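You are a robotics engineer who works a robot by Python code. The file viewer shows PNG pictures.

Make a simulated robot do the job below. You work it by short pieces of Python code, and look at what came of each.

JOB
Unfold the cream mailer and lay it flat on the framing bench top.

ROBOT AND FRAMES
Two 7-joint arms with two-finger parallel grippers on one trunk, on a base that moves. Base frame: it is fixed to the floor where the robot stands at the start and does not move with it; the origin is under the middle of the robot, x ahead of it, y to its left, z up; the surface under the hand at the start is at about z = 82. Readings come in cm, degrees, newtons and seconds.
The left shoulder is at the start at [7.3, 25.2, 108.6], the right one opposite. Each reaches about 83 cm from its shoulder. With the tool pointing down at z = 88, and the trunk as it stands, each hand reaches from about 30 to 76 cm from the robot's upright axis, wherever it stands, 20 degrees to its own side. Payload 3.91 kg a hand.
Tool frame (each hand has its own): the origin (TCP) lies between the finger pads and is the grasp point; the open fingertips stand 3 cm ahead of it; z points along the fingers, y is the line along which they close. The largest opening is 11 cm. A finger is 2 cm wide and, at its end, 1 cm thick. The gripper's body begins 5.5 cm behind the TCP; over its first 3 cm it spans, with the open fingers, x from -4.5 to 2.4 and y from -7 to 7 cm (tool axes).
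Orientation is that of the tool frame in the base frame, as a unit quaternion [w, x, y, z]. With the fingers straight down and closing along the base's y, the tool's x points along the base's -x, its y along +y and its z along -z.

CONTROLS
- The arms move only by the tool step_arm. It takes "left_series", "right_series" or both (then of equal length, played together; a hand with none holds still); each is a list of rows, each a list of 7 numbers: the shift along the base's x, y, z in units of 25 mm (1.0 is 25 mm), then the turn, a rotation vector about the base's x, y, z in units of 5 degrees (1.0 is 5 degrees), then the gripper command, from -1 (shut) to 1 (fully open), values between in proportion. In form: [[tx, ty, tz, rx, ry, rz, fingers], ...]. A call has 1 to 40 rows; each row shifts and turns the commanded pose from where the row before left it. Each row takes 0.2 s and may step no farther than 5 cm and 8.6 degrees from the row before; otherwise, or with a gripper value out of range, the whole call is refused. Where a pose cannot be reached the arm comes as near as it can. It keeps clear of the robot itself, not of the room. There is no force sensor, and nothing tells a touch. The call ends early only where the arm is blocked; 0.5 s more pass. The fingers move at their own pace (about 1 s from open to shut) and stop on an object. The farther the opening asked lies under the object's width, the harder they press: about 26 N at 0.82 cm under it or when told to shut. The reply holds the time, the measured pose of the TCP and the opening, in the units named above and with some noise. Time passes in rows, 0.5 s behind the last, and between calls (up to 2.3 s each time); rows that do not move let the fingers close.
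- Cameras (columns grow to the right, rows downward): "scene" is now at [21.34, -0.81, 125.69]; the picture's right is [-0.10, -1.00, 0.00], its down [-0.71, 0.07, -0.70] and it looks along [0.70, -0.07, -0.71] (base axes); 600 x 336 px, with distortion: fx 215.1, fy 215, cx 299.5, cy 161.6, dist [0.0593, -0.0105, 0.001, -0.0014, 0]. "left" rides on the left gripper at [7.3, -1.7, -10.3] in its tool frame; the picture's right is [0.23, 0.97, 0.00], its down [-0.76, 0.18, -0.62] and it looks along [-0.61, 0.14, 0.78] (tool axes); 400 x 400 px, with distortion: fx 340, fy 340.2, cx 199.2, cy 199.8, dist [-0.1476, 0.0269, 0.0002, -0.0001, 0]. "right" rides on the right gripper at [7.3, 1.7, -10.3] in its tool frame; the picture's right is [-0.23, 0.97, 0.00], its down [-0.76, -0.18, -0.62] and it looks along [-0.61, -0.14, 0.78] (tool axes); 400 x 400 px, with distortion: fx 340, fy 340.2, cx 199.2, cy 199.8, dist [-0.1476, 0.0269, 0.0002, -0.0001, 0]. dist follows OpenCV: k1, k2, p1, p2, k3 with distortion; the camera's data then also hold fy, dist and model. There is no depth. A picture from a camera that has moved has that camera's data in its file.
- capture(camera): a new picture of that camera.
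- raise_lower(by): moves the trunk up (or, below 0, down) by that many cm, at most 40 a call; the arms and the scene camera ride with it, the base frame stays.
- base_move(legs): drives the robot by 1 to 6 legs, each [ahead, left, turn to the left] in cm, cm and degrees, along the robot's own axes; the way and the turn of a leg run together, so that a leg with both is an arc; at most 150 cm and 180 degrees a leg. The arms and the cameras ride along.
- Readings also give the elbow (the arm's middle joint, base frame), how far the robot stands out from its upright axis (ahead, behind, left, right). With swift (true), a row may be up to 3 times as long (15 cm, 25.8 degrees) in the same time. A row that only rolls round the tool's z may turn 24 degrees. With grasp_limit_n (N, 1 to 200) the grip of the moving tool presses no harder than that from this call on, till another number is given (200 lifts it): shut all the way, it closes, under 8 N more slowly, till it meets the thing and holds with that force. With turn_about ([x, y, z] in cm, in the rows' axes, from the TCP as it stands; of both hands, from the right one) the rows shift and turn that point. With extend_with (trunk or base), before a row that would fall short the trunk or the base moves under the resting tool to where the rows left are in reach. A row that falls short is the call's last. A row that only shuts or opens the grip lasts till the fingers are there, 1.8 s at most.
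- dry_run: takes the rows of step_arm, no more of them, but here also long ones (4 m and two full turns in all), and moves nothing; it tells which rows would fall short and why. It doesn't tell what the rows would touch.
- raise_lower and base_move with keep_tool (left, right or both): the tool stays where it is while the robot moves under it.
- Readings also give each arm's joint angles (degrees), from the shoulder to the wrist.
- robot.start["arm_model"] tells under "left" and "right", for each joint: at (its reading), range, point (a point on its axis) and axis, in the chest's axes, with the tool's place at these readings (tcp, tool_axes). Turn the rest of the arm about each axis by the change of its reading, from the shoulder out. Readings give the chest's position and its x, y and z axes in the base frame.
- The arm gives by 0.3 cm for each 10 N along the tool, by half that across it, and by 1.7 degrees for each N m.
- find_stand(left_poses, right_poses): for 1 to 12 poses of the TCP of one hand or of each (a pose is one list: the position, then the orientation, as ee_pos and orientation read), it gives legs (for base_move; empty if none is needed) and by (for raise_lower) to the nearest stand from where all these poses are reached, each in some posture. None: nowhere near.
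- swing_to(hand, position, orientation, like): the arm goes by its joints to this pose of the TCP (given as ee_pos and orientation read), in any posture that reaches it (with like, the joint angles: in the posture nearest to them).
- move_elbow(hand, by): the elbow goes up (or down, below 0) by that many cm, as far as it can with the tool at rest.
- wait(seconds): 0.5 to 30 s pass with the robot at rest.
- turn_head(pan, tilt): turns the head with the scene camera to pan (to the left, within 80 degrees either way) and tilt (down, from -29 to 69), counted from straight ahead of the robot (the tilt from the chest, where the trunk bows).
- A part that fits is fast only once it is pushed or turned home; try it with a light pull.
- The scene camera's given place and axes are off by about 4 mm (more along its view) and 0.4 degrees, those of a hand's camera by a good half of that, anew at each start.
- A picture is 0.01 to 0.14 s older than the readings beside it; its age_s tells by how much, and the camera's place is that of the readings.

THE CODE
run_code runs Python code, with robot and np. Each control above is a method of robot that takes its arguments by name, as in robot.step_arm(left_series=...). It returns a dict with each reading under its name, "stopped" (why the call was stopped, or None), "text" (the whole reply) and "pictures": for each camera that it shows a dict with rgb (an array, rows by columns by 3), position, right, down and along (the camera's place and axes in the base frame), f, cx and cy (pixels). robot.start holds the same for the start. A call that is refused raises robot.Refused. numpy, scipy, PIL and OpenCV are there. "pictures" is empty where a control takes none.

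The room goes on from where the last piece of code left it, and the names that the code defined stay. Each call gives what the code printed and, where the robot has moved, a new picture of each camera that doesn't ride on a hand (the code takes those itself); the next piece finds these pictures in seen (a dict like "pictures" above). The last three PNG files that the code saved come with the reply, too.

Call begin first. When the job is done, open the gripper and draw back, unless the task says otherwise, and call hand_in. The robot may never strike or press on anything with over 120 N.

Request:
begin()

```text
The code runs in /workdir/runs/start0.
t: 0.0
left_ee_pos: [37.84, 35.33, 114.02]
left_orientation: [0.001, -0.001, 1.0, -0.001]
left_opening: 11.02
left_joint angles: [23.1, 123.3, 33.9, 113.1, 129.9, -96.2, 37.8]
left_elbow: [12.48, 52.33, 127.81]
right_ee_pos: [42.23, -9.28, 113.12]
right_orientation: [0.001, 0.002, 1.0, -0.001]
right_opening: 10.99
right_joint angles: [136.1, 24.0, -66.4, 101.8, -68.2, 115.2, -94.2]
right_elbow: [37.28, -36.25, 118.17]
trunk travel left (down, up): [-35.0, 16.4]
robot x, y, heading: [0.02, -0.23, 0.1]
stands out: [47.3, 30.6, 60.2, 43.3]
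chest position: [5.66, -0.05, 109.71]
chest axes: [[0.8595, 0.0, -0.5112], [0.0, 1.0, 0.0], [0.5112, 0.0, 0.8595]]
head pan, tilt: [-5.6, 45.3]
at 0 s; pictures: scene
```

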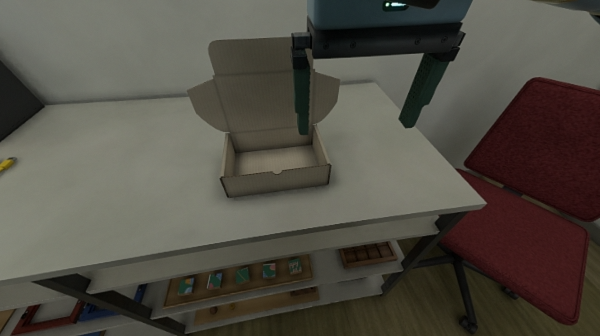

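```python
from PIL import Image
import cv2, json
print(robot.start.keys())
print({k:(v if k!='rgb' else None) for k,v in robot.start['pictures']['scene'].items()})
print(robot.start['arm_model'])
def save(p,name,scale=1,crop=None):
    im=Image.fromarray(p['rgb'] if isinstance(p,dict) else p)
    if crop: im=im.crop(crop)
    if scale!=1: im=im.resize((int(im.width*scale),int(im.height*scale)),Image.LANCZOS)
    im.save(name)
r=robot.capture(camera='left'); print(r['text']); save(r['pictures']['left'],'l.png',2)
r=robot.capture(camera='right'); save(r['pictures']['right'],'r.png',2)
r=robot.capture(camera='scene'); save(r['pictures']['scene'],'s.png',5,(170,20,370,220))
```

```text
dict_keys(['stopped', 'text', 't', 'left_ee_pos', 'left_orientation', 'left_opening', 'left_joint angles', 'left_elbow', 'right_ee_pos', 'right_orientation', 'right_opening', 'right_joint angles', 'right_elbow', 'trunk travel left (down, up)', 'robot x, y, heading', 'stands out', 'chest position', 'chest axes', 'head pan, tilt', 'pictures', 'arm_model'])
{'position': array([ 21.34,  -0.81, 125.69]), 'right': array([-0.0982, -0.9952,  0.    ]), 'down': array([-0.7076,  0.0699, -0.7032]), 'along': array([ 0.6998, -0.0691, -0.711 ]), 'f': 215.1, 'cx': 299.5, 'cy': 161.6, 'fy': 215.0, 'dist': array([ 0.0593, -0.0105,  0.001 , -0.0014,  0.    ]), 'model': 'radial', 'age_s': 0.046, 'rgb': None}
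{'left': {'at': [23.05, 123.27, 33.87, 113.12, 129.93, -96.16, 37.82], 'range': [[-66.0, 170.0], [-23.0, 147.0], [-147.0, 147.0], [2.0, 144.0], [-164.0, 164.0], [-115.0, 115.0], [-172.0, 172.0]], 'point': [[2.0, 18.2, 0.0], [2.0, 25.2, 0.0], [-0.14, 33.55, 5.04], [-3.41, 52.11, 19.06], [2.77, 48.06, 26.21], [15.71, 35.33, 36.55], [18.53, 35.32, 31.83]], 'axis': [[0.0, -1.0, 0.0], [0.9201, 0.0, 0.3916], [0.2148, -0.836, -0.5048], [0.7846, 0.4556, -0.4206], [-0.6192, 0.6094, -0.4951], [-0.5272, -0.79, -0.313], [-0.512, 0.0014, 0.859]], 'slides': [False, False, False, False, False, False, False], 'tcp': [25.44, 35.31, 20.23], 'tool_axes': [[-0.859, -0.0001, -0.512], [0.0006, 1.0, -0.0012], [0.512, -0.0014, -0.859]]}, 'right': {'at': [136.08, 24.03, -66.38, 101.82, -68.18, 115.16, -94.22], 'range': [[-66.0, 170.0], [-23.0, 147.0], [-147.0, 147.0], [2.0, 144.0], [-164.0, 164.0], [-115.0, 115.0], [-172.0, 172.0]], 'point': [[2.0, -18.2, 0.0], [2.0, -25.2, 0.0], [8.33, -29.27, 6.57], [23.0, -36.24, 23.53], [23.28, -28.05, 29.74], [19.96, -9.2, 38.1], [22.77, -9.2, 33.37]], 'axis': [[0.0, -1.0, 0.0], [0.7203, 0.0, -0.6937], [0.6336, -0.4072, 0.6578], [-0.7731, -0.3659, 0.5181], [-0.1589, 0.9025, 0.4003], [-0.8574, 0.0749, -0.5092], [0.5106, 0.0002, -0.8598]], 'slides': [False, False, False, False, False, False, False], 'tcp': [29.66, -9.19, 21.76], 'tool_axes': [[-0.8598, 0.0014, -0.5106], [0.0011, 1.0, 0.0009], [0.5106, 0.0002, -0.8598]]}}
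taken
at 0 s; pictures: l.png, r.png, s.png
```

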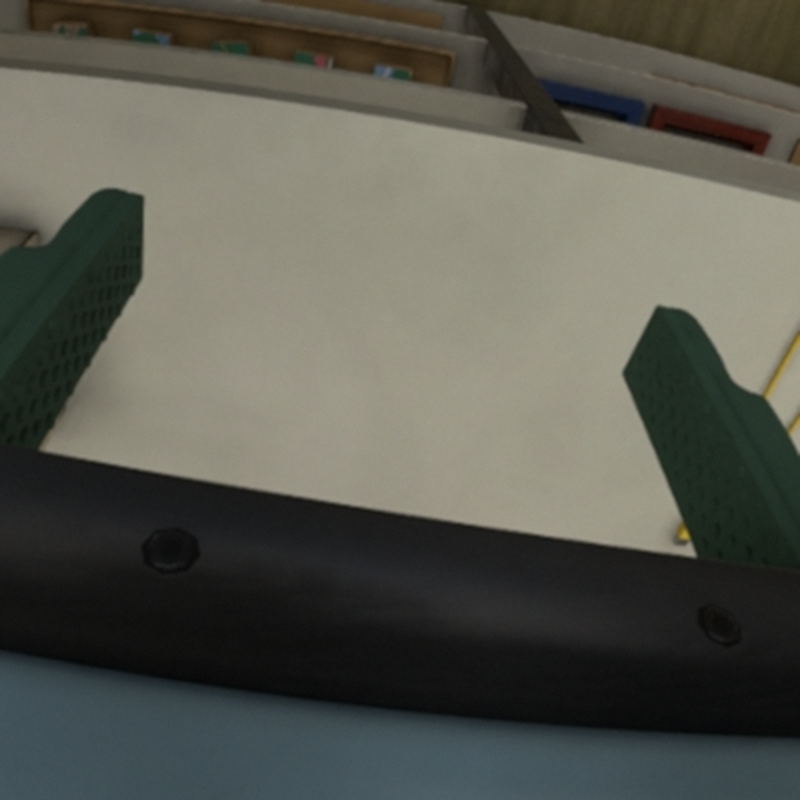

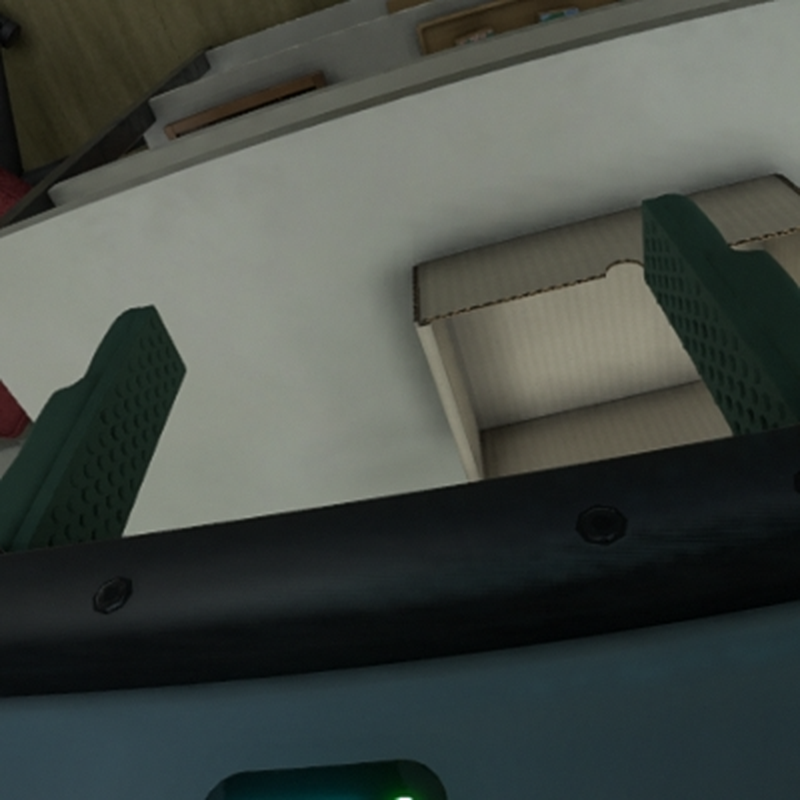

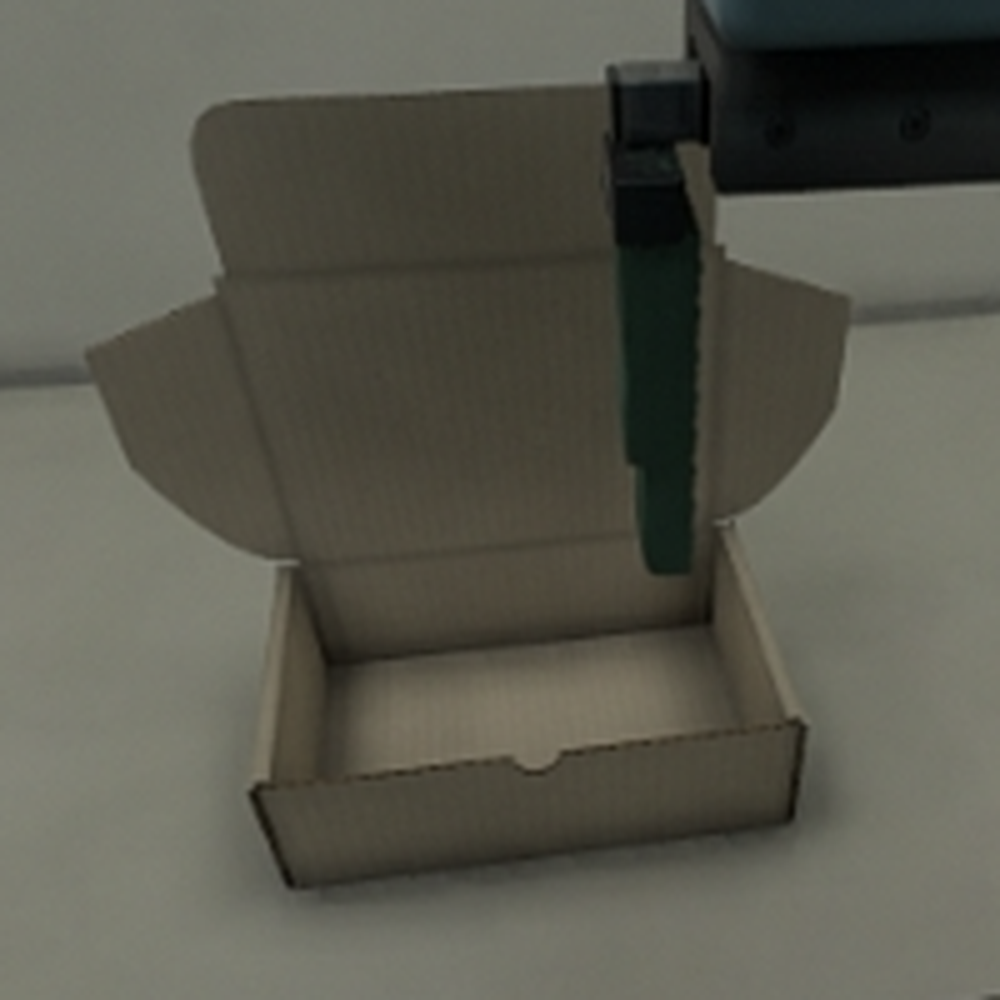

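```python
from scipy.spatial.transform import Rotation as Rot
np.set_printoptions(precision=2,suppress=True,linewidth=160)
def K(p): return np.array([[p['f'],0,p['cx']],[0,p.get('fy',p['f']),p['cy']],[0,0,1.]])
def Rc(p): return np.array([p['right'],p['down'],p['along']])
def ray(p,uv):
    x=cv2.undistortPointsIter(np.array([[uv]],float),K(p),np.array(p['dist'],float),None,None,(3,100,1e-9))[0,0]
    d=Rc(p).T@np.array([x[0],x[1],1.]); return np.array(p['position'],float),d/np.linalg.norm(d)
def onz(p,uv,z=82.):
    o,d=ray(p,uv); return o+d*(z-o[2])/d[2]
def proj(p,X):
    X=np.atleast_2d(np.array(X,float)); Y=(X-np.array(p['position']))@Rc(p).T
    return cv2.projectPoints(Y,np.zeros(3),np.zeros(3),K(p),np.array(p['dist'],float))[0].reshape(-1,2)
def tri(*obs):
    A=np.zeros((3,3));b=np.zeros(3);L=[]
    for p,uv in obs:
        o,d=ray(p,uv);M=np.eye(3)-np.outer(d,d);A+=M;b+=M@o;L.append((M,o))
    X=np.linalg.solve(A,b); return X,[round(float(np.linalg.norm(M@(X-o))),2) for M,o in L]
S0=robot.capture(camera='scene')['pictures']['scene']
R0=robot.capture(camera='right')['pictures']['right']
def c(u,v): return (170+u/5-.5,20+v/5-.5)
print('FL bottom',onz(S0,c(293,886)),'FR bottom',onz(S0,c(793,820)))
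print('inner back',onz(S0,c(330,663),82.3),onz(S0,c(712,622),82.3))
print('FR top',tri((S0,c(803,722)),(R0,(421/2,324/2))))
print('FR bot',tri((S0,c(793,820)),(R0,(415/2,267/2))))
print('FL bot',tri((S0,c(293,886)),(R0,(779/2,175/2))))
print('BR inner',tri((S0,c(712,622)),(R0,(481/2,430/2))))
for uv in [(486,205),(375,82),(45,104),(0,283),(250,243),(0,141),(10,163)]: print(uv,onz(S0,uv))
r=robot.turn_head(pan=35,tilt=45); print(r['text'])
S1=robot.capture(camera='scene')['pictures']['scene']; save(S1,'s.png',2)
```

```text
FL bottom [54.06 13.46 82.  ] FR bottom [ 55.67 -11.65  82.  ]
inner back [69.83 13.36 82.3 ] [71.32 -9.59 82.3 ]
FR top (array([ 56.24, -11.36,  88.9 ]), [0.25, 0.25])
FR bot (array([ 56.31, -11.59,  81.38]), [0.26, 0.26])
FL bot (array([55.25, 14.  , 80.48]), [0.05, 0.05])
BR inner (array([70.54, -9.33, 83.1 ]), [0.15, 0.15])
(486, 205) [ 46.09 -46.65  82.  ]
(375, 82) [110.37 -43.17  82.  ]
(45, 104) [102.4   82.86  82.  ]
(0, 283) [39.89 49.8  82.  ]
(250, 243) [41.87  7.4  82.  ]
(0, 141) [81.51 81.09 82.  ]
(10, 163) [71.48 71.37 82.  ]
t: 1.5
left_ee_pos: [37.84, 35.32, 114.02]
left_orientation: [0.001, -0.001, 1.0, -0.001]
left_opening: 11.02
left_joint angles: [23.1, 123.3, 33.9, 113.1, 129.9, -96.2, 37.8]
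left_elbow: [12.48, 52.33, 127.81]
right_ee_pos: [42.22, -9.28, 113.12]
right_orientation: [0.001, 0.002, 1.0, -0.001]
right_opening: 10.99
right_joint angles: [136.1, 24.0, -66.4, 101.8, -68.2, 115.2, -94.2]
right_elbow: [37.28, -36.25, 118.17]
trunk travel left (down, up): [-35.0, 16.4]
robot x, y, heading: [0.02, -0.23, 0.1]
stands out: [47.3, 30.6, 60.2, 43.3]
chest position: [5.66, -0.05, 109.71]
chest axes: [[0.8595, 0.0, -0.5112], [0.0, 1.0, 0.0], [0.5112, 0.0, 0.8595]]
head pan, tilt: [35.0, 45.1]
at 1 s; pictures: scene, s.png
```

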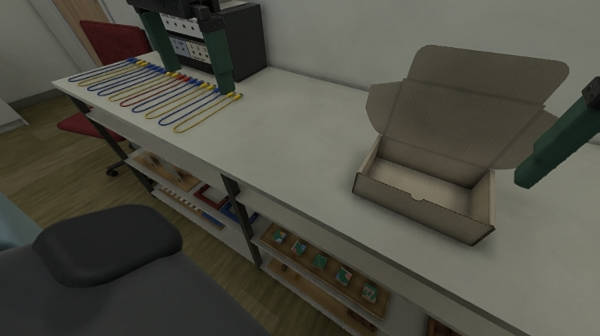

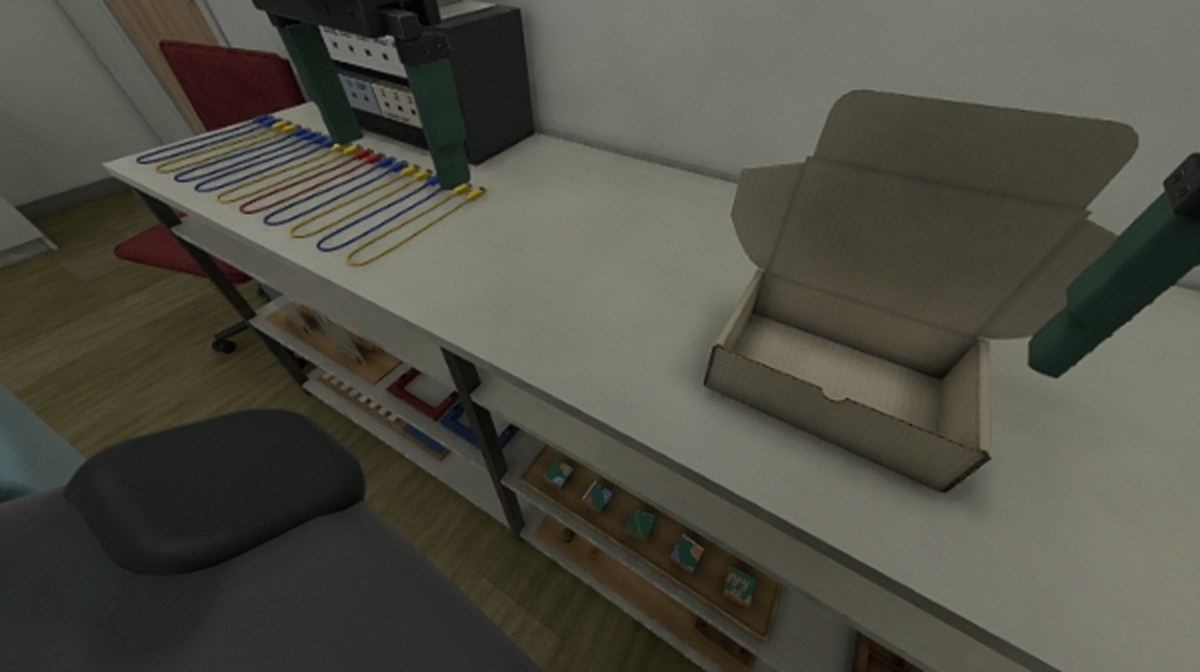

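```python
ST={}
def upd(r):
    global ST
    ST=r
    if r.get('stopped'): print('STOPPED:',r['stopped'])
    return r
upd(robot.wait(seconds=0.5))
def q2R(q): return Rot.from_quat([q[1],q[2],q[3],q[0]])
def R2q(R):
    q=R.as_quat(); return [float(q[3]),float(q[0]),float(q[1]),float(q[2])]
def pose(h): return np.array(ST[h+'_ee_pos'],float),q2R(ST[h+'_orientation'])
GR={'left':1.,'right':1.}
def ori(z,y):
    z=np.array(z,float);z/=np.linalg.norm(z);y=np.array(y,float);y=y-z*(y@z);y/=np.linalg.norm(y)
    return Rot.from_matrix(np.array([np.cross(y,z),y,z]).T)
def orix(z,x):
    z=np.array(z,float);z/=np.linalg.norm(z);x=np.array(x,float);x=x-z*(x@z);x/=np.linalg.norm(x)
    return Rot.from_matrix(np.array([x,np.cross(z,x),z]).T)
DOWN=ori([0,0,-1],[0,1,0])
def g_of(op): return float(np.clip(op/11*2-1,-1,1))
def mkrows(h,wps,step=3.,astep=7.,start=None,ns=None):
    p,R=start if start else pose(h); rows=[]; g=GR[h]; nn=[]
    for i,w in enumerate(wps):
        p2=p if w[0] is None else np.array(w[0],float); R2=R if (len(w)<2 or w[1] is None) else w[1]
        if len(w)>2 and w[2] is not None: g=g_of(w[2])
        d=p2-p; rv=(R2*R.inv()).as_rotvec(degrees=True)
        n=max(1,int(np.ceil(np.linalg.norm(d)/step-1e-6)),int(np.ceil(np.linalg.norm(rv)/astep-1e-6)))
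        if ns: n=ns[i]
        nn.append(n)
        rows+=[[*(d/n/2.5).tolist(),*(rv/n/5).tolist(),g]]*n
        p,R=p2,R2
    return rows,nn
def show(h):
    p,R=pose(h); M=R.as_matrix()
    print(h,'p',p,'z',M[:,2],'y',M[:,1],'open',ST[h+'_opening'],'j',ST[h+'_joint angles'],'elb',ST[h+'_elbow'])
def play(L=None,R=None,**kw):
    n=max(len(L or []),len(R or []))
    if L: L=L+[[0,0,0,0,0,0,L[-1][6]]]*(n-len(L))
    if R: R=R+[[0,0,0,0,0,0,R[-1][6]]]*(n-len(R))
    for i in range(0,n,40):
        a={}
        if L: a['left_series']=L[i:i+40]
        if R: a['right_series']=R[i:i+40]
        r=upd(robot.step_arm(**a,**kw))
        if L: GR['left']=L[i:i+40][-1][6]
        if R: GR['right']=R[i:i+40][-1][6]
        if r.get('stopped'): print(r['text']); break
    return r
def go(h,*wps,step=3.,astep=7.,quiet=False,**kw):
    rows,_=mkrows(h,wps,step,astep)
    r=play(**{('L' if h=='left' else 'R'):rows},**kw)
    if not quiet: show(h)
    return r
def dry(h,*wps,start=None):
    rows,_=mkrows(h,wps,400,700,start)
    r=robot.dry_run(**{h+'_series':rows}); print(r['text'])
def cap(cam): return robot.capture(camera=cam)['pictures'][cam]
CAM={'left':(np.array([7.3,-1.7,-10.3]),np.array([-.61,.14,.78])),'right':(np.array([7.3,1.7,-10.3]),np.array([-.61,-.14,.78]))}
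upd(robot.turn_head(pan=0,tilt=45))
dry('right',([58,-3,102],ori([0,0,-1],[1,0,0])))
dry('right',([58,-3,102],ori([0,0,-1],[-1,0,0])))
dry('left',([58,5,102],ori([0,0,-1],[1,0,0])))
dry('left',([58,5,102],ori([0,0,-1],[-1,0,0])))
r=go('right',([52,-2,104],Rot.from_euler('y',-15,degrees=True)*DOWN))
print(r['text'])
R1=cap('right'); save(R1['rgb'][::-1,::-1],'r.png',2.5)
```

```text
every row is in reach
right hand would fall short: row 1 (row 1: joint 7 at its end (1 is at the shoulder); short by 6.4 cm and 29.0 degrees; another posture of the arm reaches the last pose; with extend_with the robot looks for a place from which the rows are in reach)
left hand would fall short: row 1 (row 1: joint 2 at its end (1 is at the shoulder); short by 13.1 cm and 31.0 degrees; another posture of the arm reaches the last pose; with extend_with the robot looks for a place from which the rows are in reach)
left hand would fall short: row 1 (row 1: joint 2 at its end (1 is at the shoulder); short by 13.1 cm and 31.0 degrees; another posture of the arm reaches the last pose; with extend_with the robot looks for a place from which the rows are in reach)
right p [ 52.06  -1.98 104.12] z [ 0.26  0.   -0.97] y [-0.  1.  0.] open 10.99 j [136.4, 15.8, -86.5, 93.8, -88.6, 93.6, -102.0] elb [38.87, -31.27, 118.26]
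t: 5.2
left_ee_pos: [37.82, 35.3, 114.03]
left_orientation: [0.001, -0.001, 1.0, -0.001]
left_opening: 11.02
left_joint angles: [22.7, 123.1, 33.6, 113.5, 129.6, -95.7, 37.9]
left_elbow: [12.38, 52.51, 128.21]
right_ee_pos: [52.06, -1.98, 104.12]
right_orientation: [0.129, -0.001, 0.992, 0.001]
right_opening: 10.99
right_joint angles: [136.4, 15.8, -86.5, 93.8, -88.6, 93.6, -102.0]
right_elbow: [38.87, -31.27, 118.26]
right joints allow a turn about the tool's z of: [270.0, -70.0]
trunk travel left (down, up): [-35.0, 16.4]
robot x, y, heading: [0.02, -0.23, 0.1]
stands out: [54.9, 30.5, 60.2, 37.3]
chest position: [5.59, -0.09, 110.0]
chest axes: [[0.8616, 0.0001, -0.5076], [0.0, 1.0, 0.0002], [0.5076, -0.0001, 0.8616]]
head pan, tilt: [0.0, 45.1]
at 5 s; pictures: scene, r.png
```

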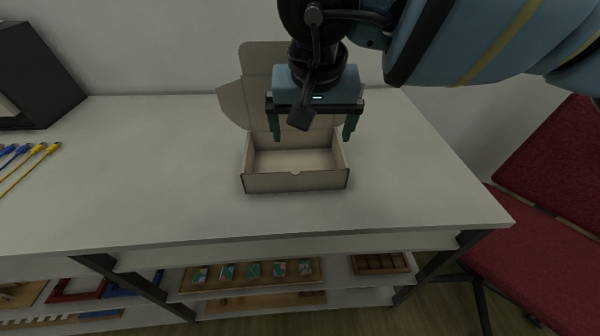

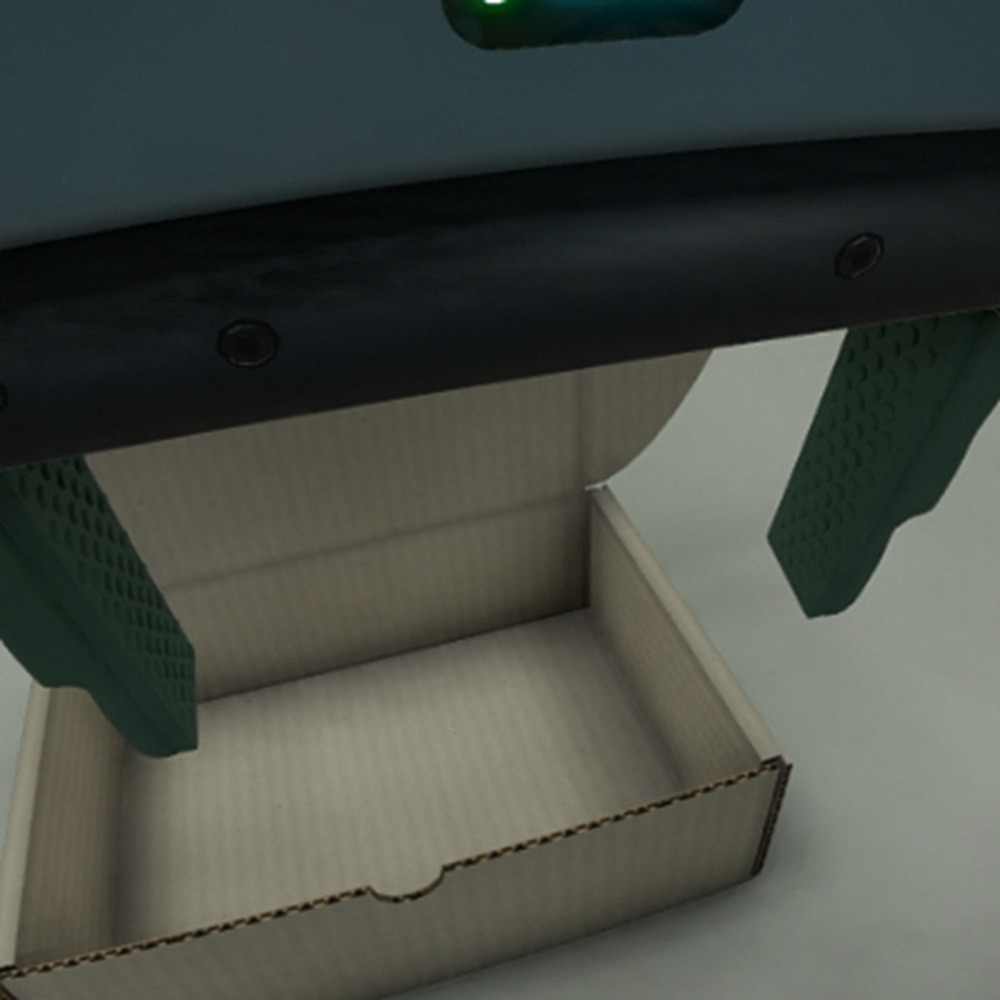

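```python
RY=ori([0,0,-1],[1,0,0])
go('right',([56,-4,104],RY))
go('right',([61,-7,96],ori([0,-0.2,-1],[1,0,0])))
R2=cap('right'); save(R2['rgb'][::-1,::-1],'r.png',2.5)
```

```text
right p [ 55.85  -4.   103.8 ] z [-0.  0. -1.] y [1. 0. 0.] open 10.99 j [135.9, 12.4, -88.4, 73.5, -76.9, 98.7, -27.8] elb [39.43, -29.25, 117.4]
right p [61.05 -6.87 96.18] z [-0.01 -0.2  -0.98] y [ 1.   -0.   -0.01] open 10.99 j [130.6, 6.2, -96.9, 59.7, -85.3, 99.4, -37.6] elb [40.32, -25.95, 114.17]
at 10 s; pictures: scene, r.png
```

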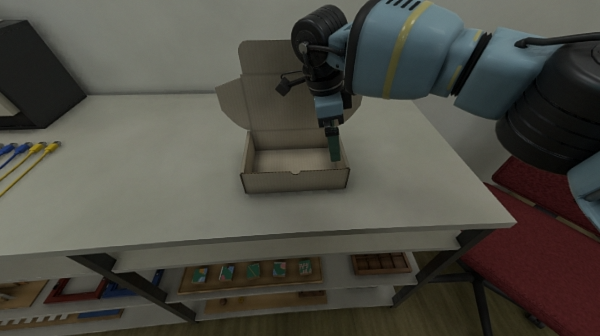

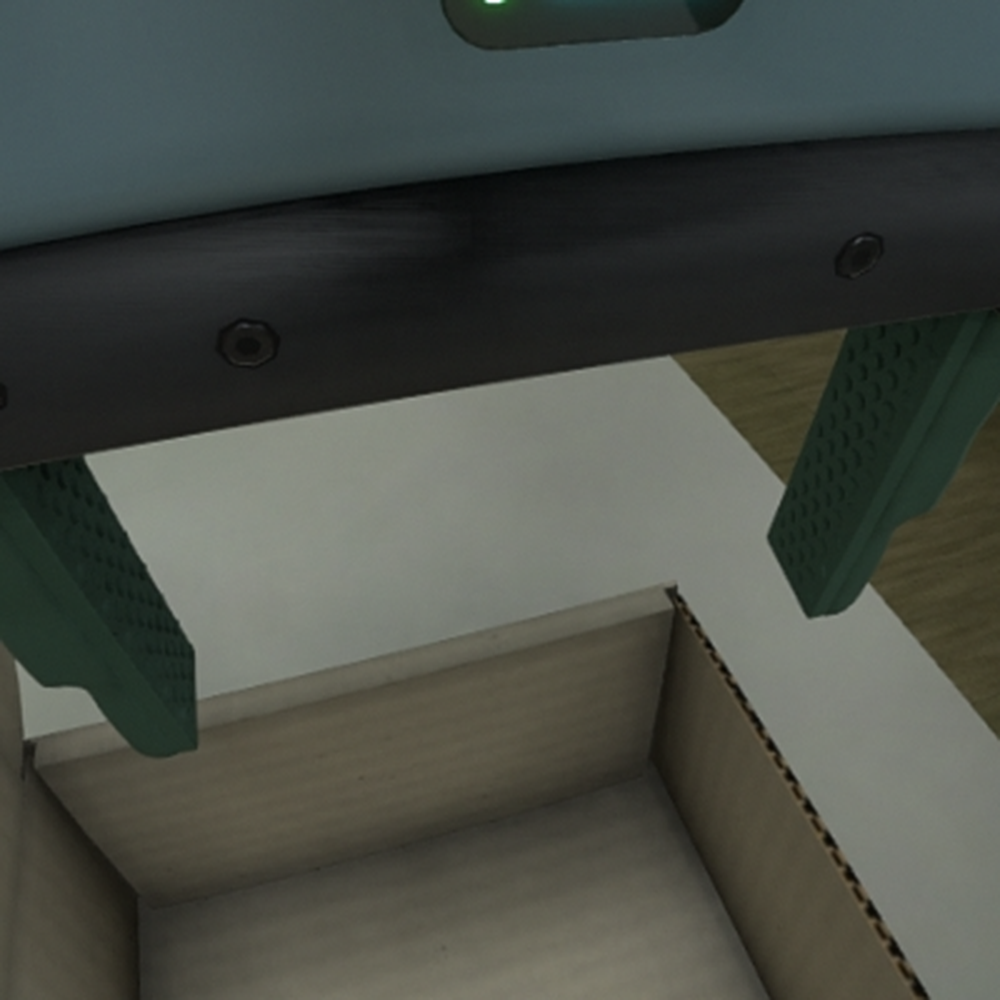

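```python
def enh(a,lo=1,hi=99):
    a=a.astype(float); l,h=np.percentile(a,lo),np.percentile(a,hi); return np.clip((a-l)/(h-l)*255,0,255).astype(np.uint8)
def capn(cam,n=4):
    ps=[cap(cam) for i in range(n)]; p=dict(ps[-1]); p['rgb']=np.mean([q['rgb'].astype(float) for q in ps],0).round().astype(np.uint8); return p
def hv(p,name,scale=2.5,crop=None,e=True):
    a=p['rgb'][::-1,::-1]
    if crop: a=a[crop[1]:crop[3],crop[0]:crop[2]]
    save(enh(a) if e else a,name,scale)
def hp(u,v,scale=2.5,crop=(0,0)): # flipped view px -> raw px
    return (399-((u+.5)/scale-.5+crop[0]),399-((v+.5)/scale-.5+crop[1]))
R2=capn('right'); hv(R2,'a.png',3.5,(0,200,400,400))
go('right',([61.5,-5,92],ori([0,0,-1],[1,0,0]),8))
R3=capn('right'); hv(R3,'b.png',3,(0,120,400,400))
```

```text
right p [61.51 -5.03 91.85] z [ 0. -0. -1.] y [ 1. -0.  0.] open 8.0 j [125.0, 9.4, -93.7, 62.5, -85.1, 89.3, -37.1] elb [40.75, -27.6, 110.88]
at 11 s; pictures: scene, a.png, b.png
```

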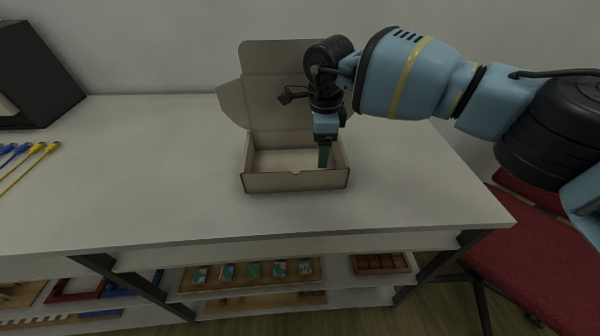

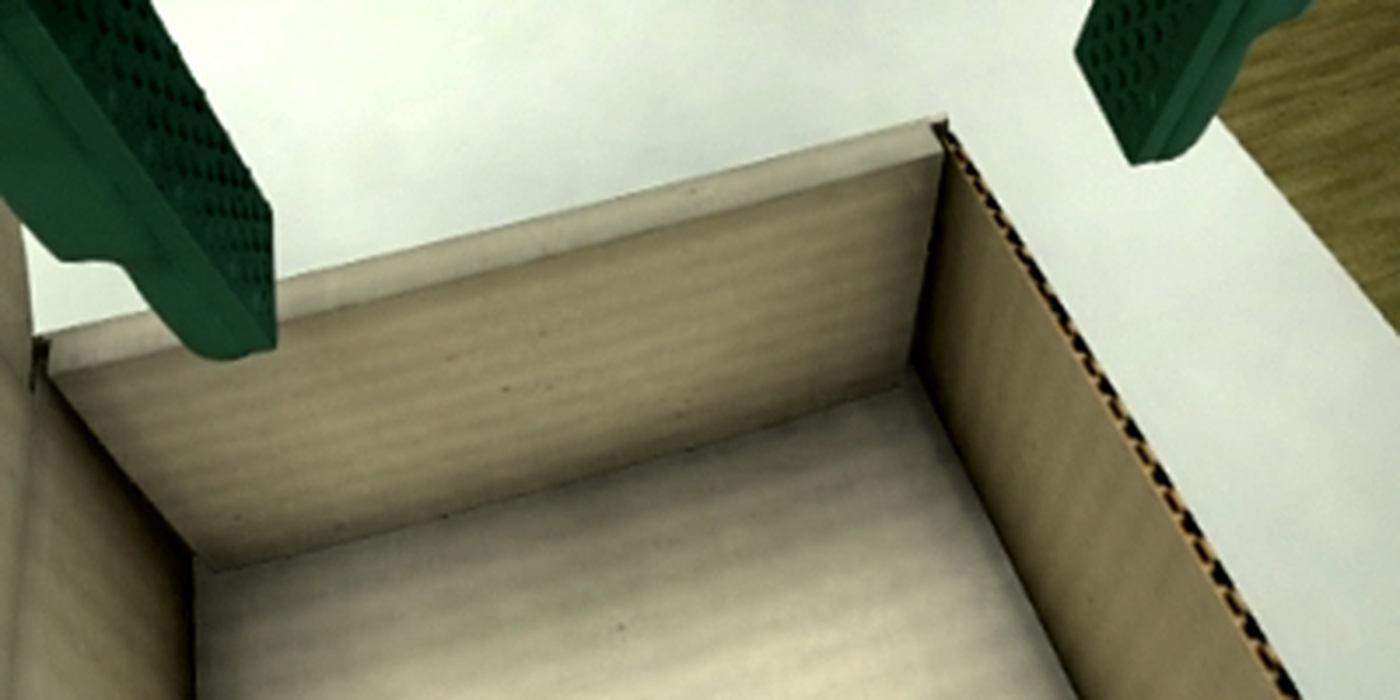

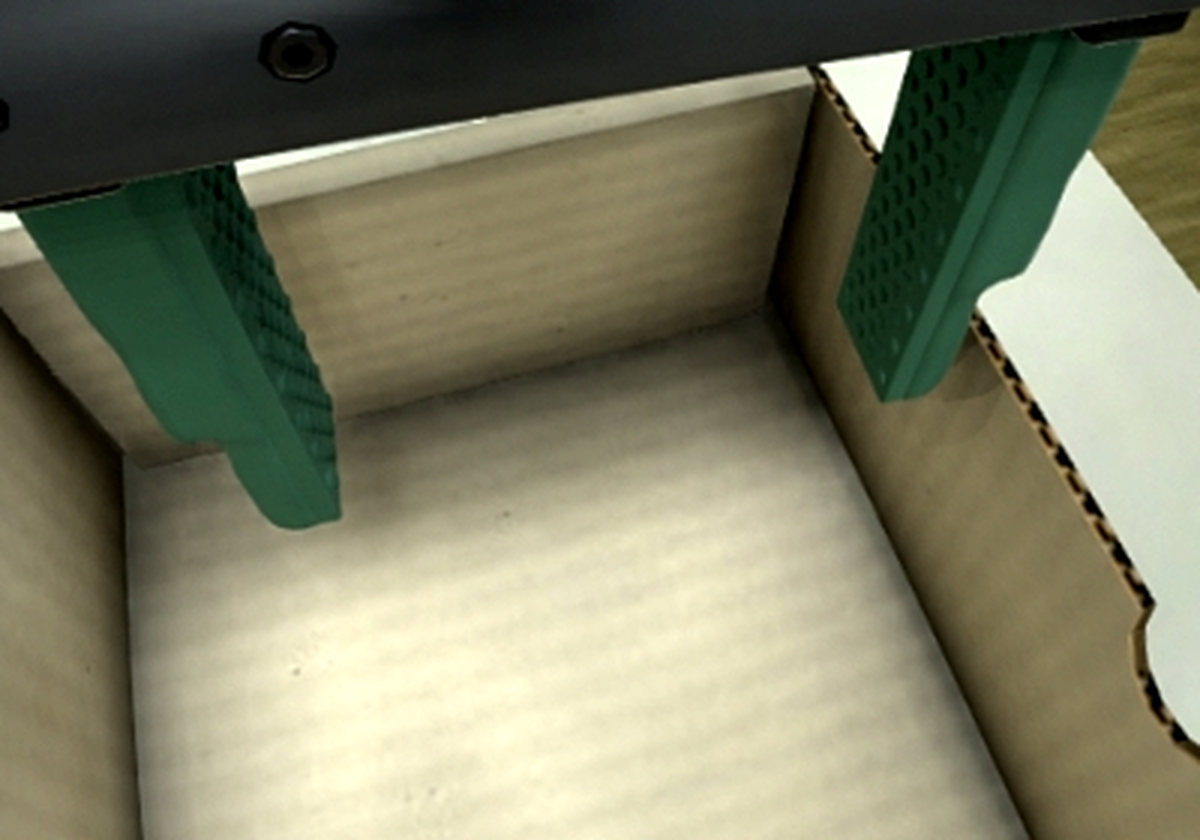

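```python
a=lambda u,v:(R2,hp(u,v,3.5,(0,200))); b=lambda u,v:(R3,hp(u,v,3,(0,120))); r1=lambda u,v:(R1,hp(u,v))
print('inner top front',tri(a(940,152),b(812,86),r1(762,760)))
print('inner bot front',tri(a(910,365),b(768,298)))
print('inner bot back',tri(a(193,555),b(124,455),r1(590,606)))
print('inner bot back edge',tri(a(212,572),b(140,470)))
print('floor speck',tri(a(622,627),b(507,514)))
print('wall speck',tri(a(506,389),b(404,298)))
print('outer top front',tri(a(947,118),r1(792,764)))
print('outer top back',tri(a(35,337),r1(606,485)))
print('inner top back',tri(a(47,375),r1(592,497)))
print('notch R',tri(b(1150,603),r1(443,868)))
go('right',([61.5,-4,100],None,8))
```

```text
inner top front (array([ 56.3 , -10.36,  89.4 ]), [0.07, 0.09, 0.1])
inner bot front (array([ 55.53, -11.69,  80.42]), [0.02, 0.02])
inner bot back (array([71.08, -9.38, 82.82]), [0.08, 0.04, 0.05])
inner bot back edge (array([71.3 , -9.83, 81.26]), [0.05, 0.05])
floor speck (array([63.19, -7.18, 80.82]), [0.04, 0.04])
wall speck (array([ 64.41, -10.22,  85.36]), [0.04, 0.04])
outer top front (array([ 55.85, -11.15,  89.46]), [0.12, 0.12])
outer top back (array([ 71.42, -10.1 ,  89.63]), [0.11, 0.11])
inner top back (array([71.17, -9.42, 89.38]), [0.02, 0.02])
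notch R (array([55.38, -0.03, 89.44]), [0.04, 0.04])
right p [61.53 -4.02 99.98] z [ 0.01 -0.   -1.  ] y [1.   0.   0.01] open 8.0 j [131.6, 6.3, -90.2, 57.0, -81.6, 96.6, -38.7] elb [40.11, -26.01, 115.13]
at 12 s; pictures: scene
```

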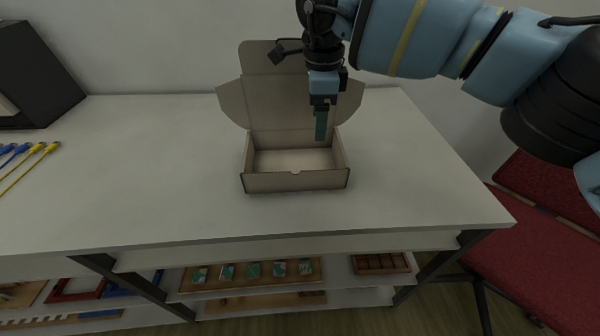

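```python
LY=ori([0,0,-1],[-1,0,0])
go('right',([56,-20,104],RY,8))
try:
    r=upd(robot.swing_to(hand='left',position=[48,28,112],orientation=R2q(DOWN),like=[130,25,75,95,75,-105,95])); show('left')
except robot.Refused as e: print(e)
dry('left',([58,12,104],LY),([61,7,97],LY))
```

```text
right p [ 55.93 -19.95 104.07] z [ 0.  0. -1.] y [1. 0. 0.] open 8.0 j [135.8, 35.1, -88.3, 85.9, -78.1, 101.2, -37.8] elb [35.23, -41.65, 116.88]
left p [ 48.05  28.01 112.02] z [-0.  0. -1.] y [-0.  1.  0.] open 11.02 j [0.2, 139.1, 45.6, 97.8, 130.7, -87.8, 38.7] elb [22.58, 45.35, 130.01]
left hand would fall short: row 1, 2 (row 1: joint 2 at its end (1 is at the shoulder); short by 7.6 cm and 33.0 degrees; another posture of the arm reaches the last pose; with extend_with the robot looks for a place from which the rows are in reach)
at 15 s; pictures: scene
```

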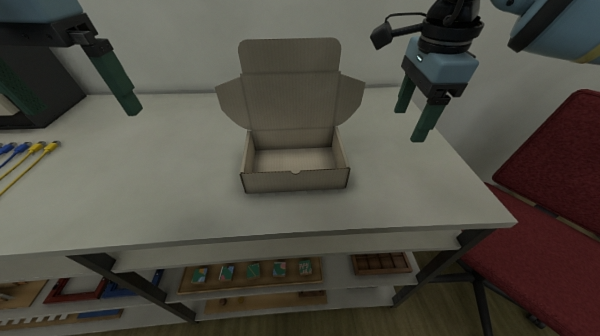

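```python
AM=robot.start['arm_model']
def fk(h,q,st=None,pts=False):
    st=st or ST; m=AM[h]; Rm=np.eye(3); t=np.zeros(3); P=[]
    for i in range(7):
        a=np.array(m['axis'][i]);a=a/np.linalg.norm(a);p=np.array(m['point'][i])
        P.append(Rm@p+t)
        Ri=Rot.from_rotvec(a*np.radians(q[i]-m['at'][i])).as_matrix()
        t=t+Rm@(p-Ri@p); Rm=Rm@Ri
    tcp=Rm@np.array(m['tcp'])+t; Rt=Rm@np.array(m['tool_axes']).T
    C=np.array(st['chest axes']).T; c0=np.array(st['chest position'])
    if pts: return [C@x+c0 for x in P]+[C@tcp+c0]
    return C@tcp+c0,Rot.from_matrix(C@Rt)
for h in ('left','right'):
    p,R=fk(h,ST[h+'_joint angles']); print(p,pose(h)[0],(R*pose(h)[1].inv()).as_rotvec(degrees=True))
from scipy.optimize import least_squares
def ik(h,p,R,q0,w=0.002,st=None):
    rg=np.array(AM[h]['range']); q0=np.clip(q0,rg[:,0]+2,rg[:,1]-2)
    def f(q):
        pp,RR=fk(h,q,st); return np.r_[pp-p,(RR*R.inv()).as_rotvec(degrees=True)*.3,w*(q-q0)]
    s=least_squares(f,q0,bounds=(rg[:,0]+1,rg[:,1]-1)); return s.x,np.linalg.norm(s.fun[:6])
rng=np.random.default_rng(0)
rg=np.array(AM['left']['range'])
for i in range(16):
    q,e=ik('left',np.array([56,20,104.]),LY,rng.uniform(rg[:,0],rg[:,1]))
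    if e<.2: print(q.round(0),fk('left',q,pts=True)[3])
```

```text
[ 48.03  28.12 111.99] [ 48.05  28.01 112.02] [-0.01  0.06 -0.05]
[ 56.01 -19.81 104.15] [ 55.98 -19.91 104.06] [-0.06  0.    0.04]
[ 169.   20. -143.   86.  140.  -71.  124.] [ 30.29  35.27 130.67]
[122.  32. -67.  86. -91. 114. -37.] [ 36.89  40.78 110.51]
[-34. 146.  77.  86. 111. -93. 140.] [ 34.03  41.55 120.38]
[-34. 146.  77.  86. -70.  93. -40.] [ 34.06  41.55 120.33]
[122.  32. -67.  86. -91. 114. -37.] [ 36.89  40.78 110.52]
[ 146.   34. -103.   86.  -70.   93.  -40.] [ 34.09  41.56 120.22]
[136.  35. -87.  86. -78. 102. -38.] [ 35.35  41.88 116.12]
[141.  35. -95.  86. -74.  97. -39.] [ 34.73  41.84 118.17]
[-34. 146.  77.  86. -70.  93. -40.] [ 34.07  41.55 120.31]
at 15 s; pictures: none, as the robot has not moved
```

```python
try:
    r=upd(robot.swing_to(hand='left',position=[48,28,114],orientation=R2q(LY),like=[140,40,-80,90,-70,110,-38])); show('left'); print(r['text'][:300])
except robot.Refused as e: print(e)
dry('left',([58,12,104],LY),([61,7,97],LY))
```

```text
left p [ 48.09  27.99 113.97] z [-0. -0. -1.] y [-1. -0.  0.] open 11.02 j [147.4, 48.7, -84.2, 95.4, -68.4, 113.3, -37.7] elb [28.68, 48.34, 119.72]
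t: 22.3
left_ee_pos: [48.09, 27.99, 113.97]
left_orientation: [0.002, 0.708, -0.706, 0.0]
left_opening: 11.02
left_joint angles: [147.4, 48.7, -84.2, 95.4, -68.4, 113.3, -37.7]
left_elbow: [28.68, 48.34, 119.72]
right_ee_pos: [55.98, -20.02, 104.19]
right_orientation: [0.0, 0.708, 0.706, 0.0]
right_
every row is in reach
at 22 s; pictures: scene
```

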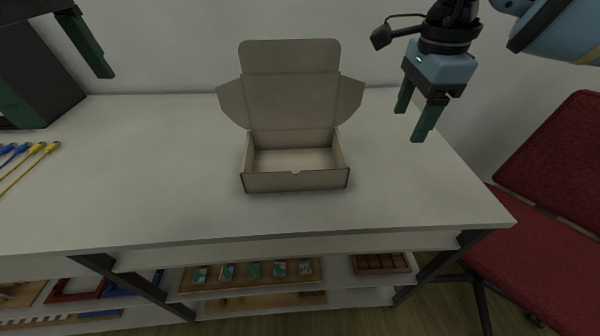

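```python
S2=capn('scene')
go('left',([58,12,104],LY,8),([61.5,6,96],ori([0,.15,-1],[-1,0,0])))
L1=capn('left'); hv(L1,'a.png',3,(0,120,400,400))
go('left',([58,16,106],LY,8))
# right hand: look at the box from the right side
Rv=orix([0.15,0.35,-1],[0,-1,0])
dry('right',([58,-20,98],orix([0,0,-1],[-1,0,0])),([64,-19,95],orix([0.15,0.35,-1],[-.5,-1,0])))
dry('left',([60,18,102],orix([0,0,-1],[-1,0,0])),([62,19,95],orix([0.15,-0.35,-1],[-.5,1,0])))
save(S2,'s.png',6,(200,25,380,205))
```

```text
left p [61.34  5.92 95.87] z [ 0.    0.15 -0.99] y [-1.    0.01 -0.  ] open 7.99 j [132.5, 5.8, -100.0, 59.3, -81.1, 95.3, -38.2] elb [40.31, 25.65, 114.74]
left p [ 58.08  16.08 106.15] z [-0.   -0.01 -1.  ] y [-1.   -0.01  0.  ] open 7.99 j [142.0, 26.6, -94.5, 75.8, -72.7, 99.1, -39.8] elb [36.66, 37.4, 118.96]
right hand would fall short: row 2 (row 2: joint 7 at its end (1 is at the shoulder); short by 2.6 cm and 26.0 degrees; another posture of the arm reaches the last pose; with extend_with the robot looks for a place from which the rows are in reach)
left hand would fall short: row 2 (row 2: joint 7 at its end (1 is at the shoulder); short by 2.7 cm and 25.0 degrees; another posture of the arm reaches the last pose; with extend_with the robot looks for a place from which the rows are in reach)
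at 27 s; pictures: scene, a.png, s.png
```

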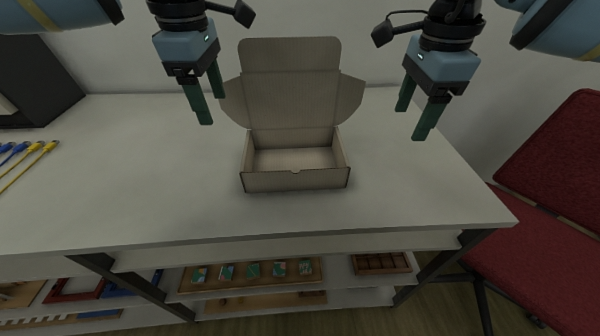

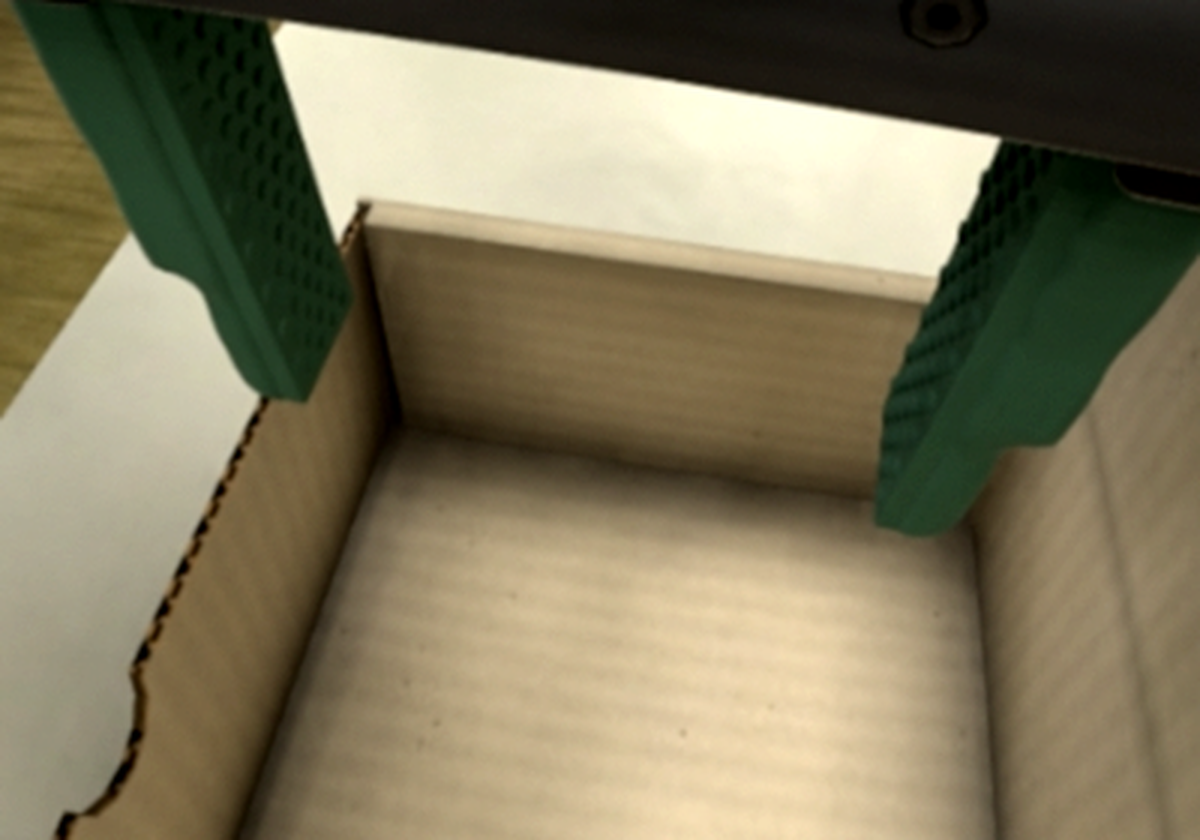

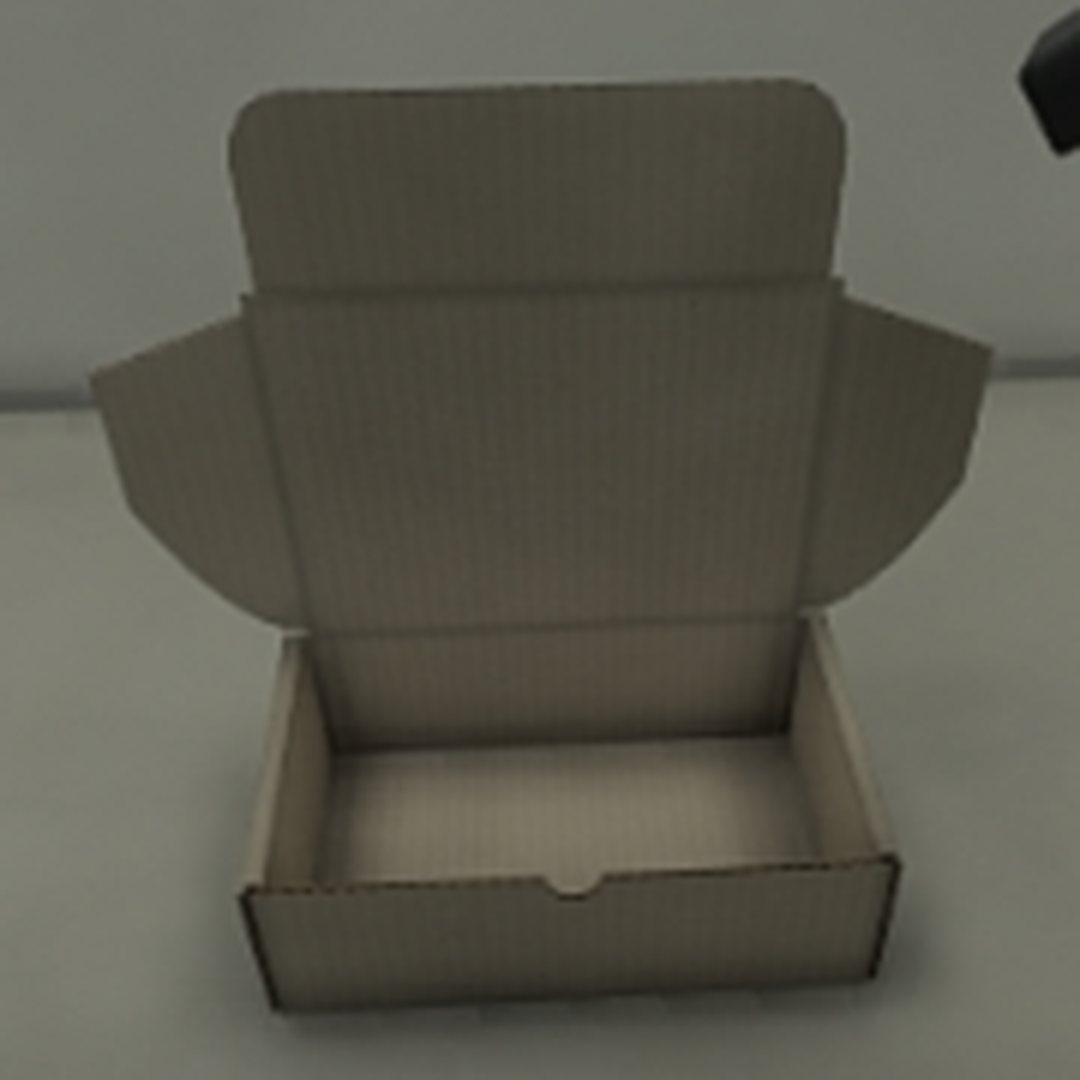

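```python
l=lambda u,v:hp(u,v,3,(0,120)); s=lambda u,v:(200+(u+.5)/6-.5,25+(v+.5)/6-.5)
print('L outer top front',onz(L1,l(363,200),89.45),'inner',onz(L1,l(366,222),89.45),'outer mid',onz(L1,l(935,276),89.45),'inner mid',onz(L1,l(925,302),89.45))
print('notch L',onz(L1,l(136,667),89.45), 'notch R',onz(L1,l(65,815),89.45))
print('floor',onz(L1,l(403,427),82.3),onz(L1,l(972,520),82.3))
for n,uv in dict(FL=(239,895),FR=(902,860),BL=(285,638),BR=(826,617)).items(): print(n,onz(S2,s(*uv),89.45))
print('bottom',onz(S2,s(272,1010)),onz(S2,s(877,975)))
go('left',([56,20,100],orix([0.5,-0.35,-1],[-1,0.75,0]),11))
L2=capn('left'); hv(L2,'a.png',3,(0,120,400,400))
go('left',([64,24,102],orix([0.9,-0.55,-1],[-1,0.6,0]),11))
L3=capn('left'); hv(L3,'b.png',3,(0,120,400,400))
```

```text
L outer top front [54.21 13.57 89.45] inner [54.57 12.88 89.45] outer mid [67.33 14.49 89.45] inner mid [67.09 13.6  89.45]
notch L [54.94  2.12 89.45] notch R [55.04 -0.28 89.45]
floor [54.86 12.53 82.3 ] [70.25 13.26 82.3 ]
FL [53.77 13.48 89.45]
FR [ 55.55 -11.68  89.45]
BL [69.62 14.47 89.45]
BR [ 71.27 -10.71  89.45]
bottom [54.01 13.61 82.  ] [ 55.81 -11.88  82.  ]
left p [55.85 20.06 99.94] z [ 0.43 -0.3  -0.85] y [0.6  0.8  0.02] open 10.99 j [131.6, 53.6, -90.3, 111.2, -94.0, 66.3, -157.3] elb [29.0, 50.25, 112.54]
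left p [ 64.04  24.02 102.11] z [ 0.62 -0.38 -0.69] y [ 0.51  0.86 -0.01] open 10.99 j [126.7, 54.9, -87.5, 99.5, -97.5, 51.9, -162.0] elb [28.53, 50.81, 111.39]
at 32 s; pictures: scene, a.png, b.png
```

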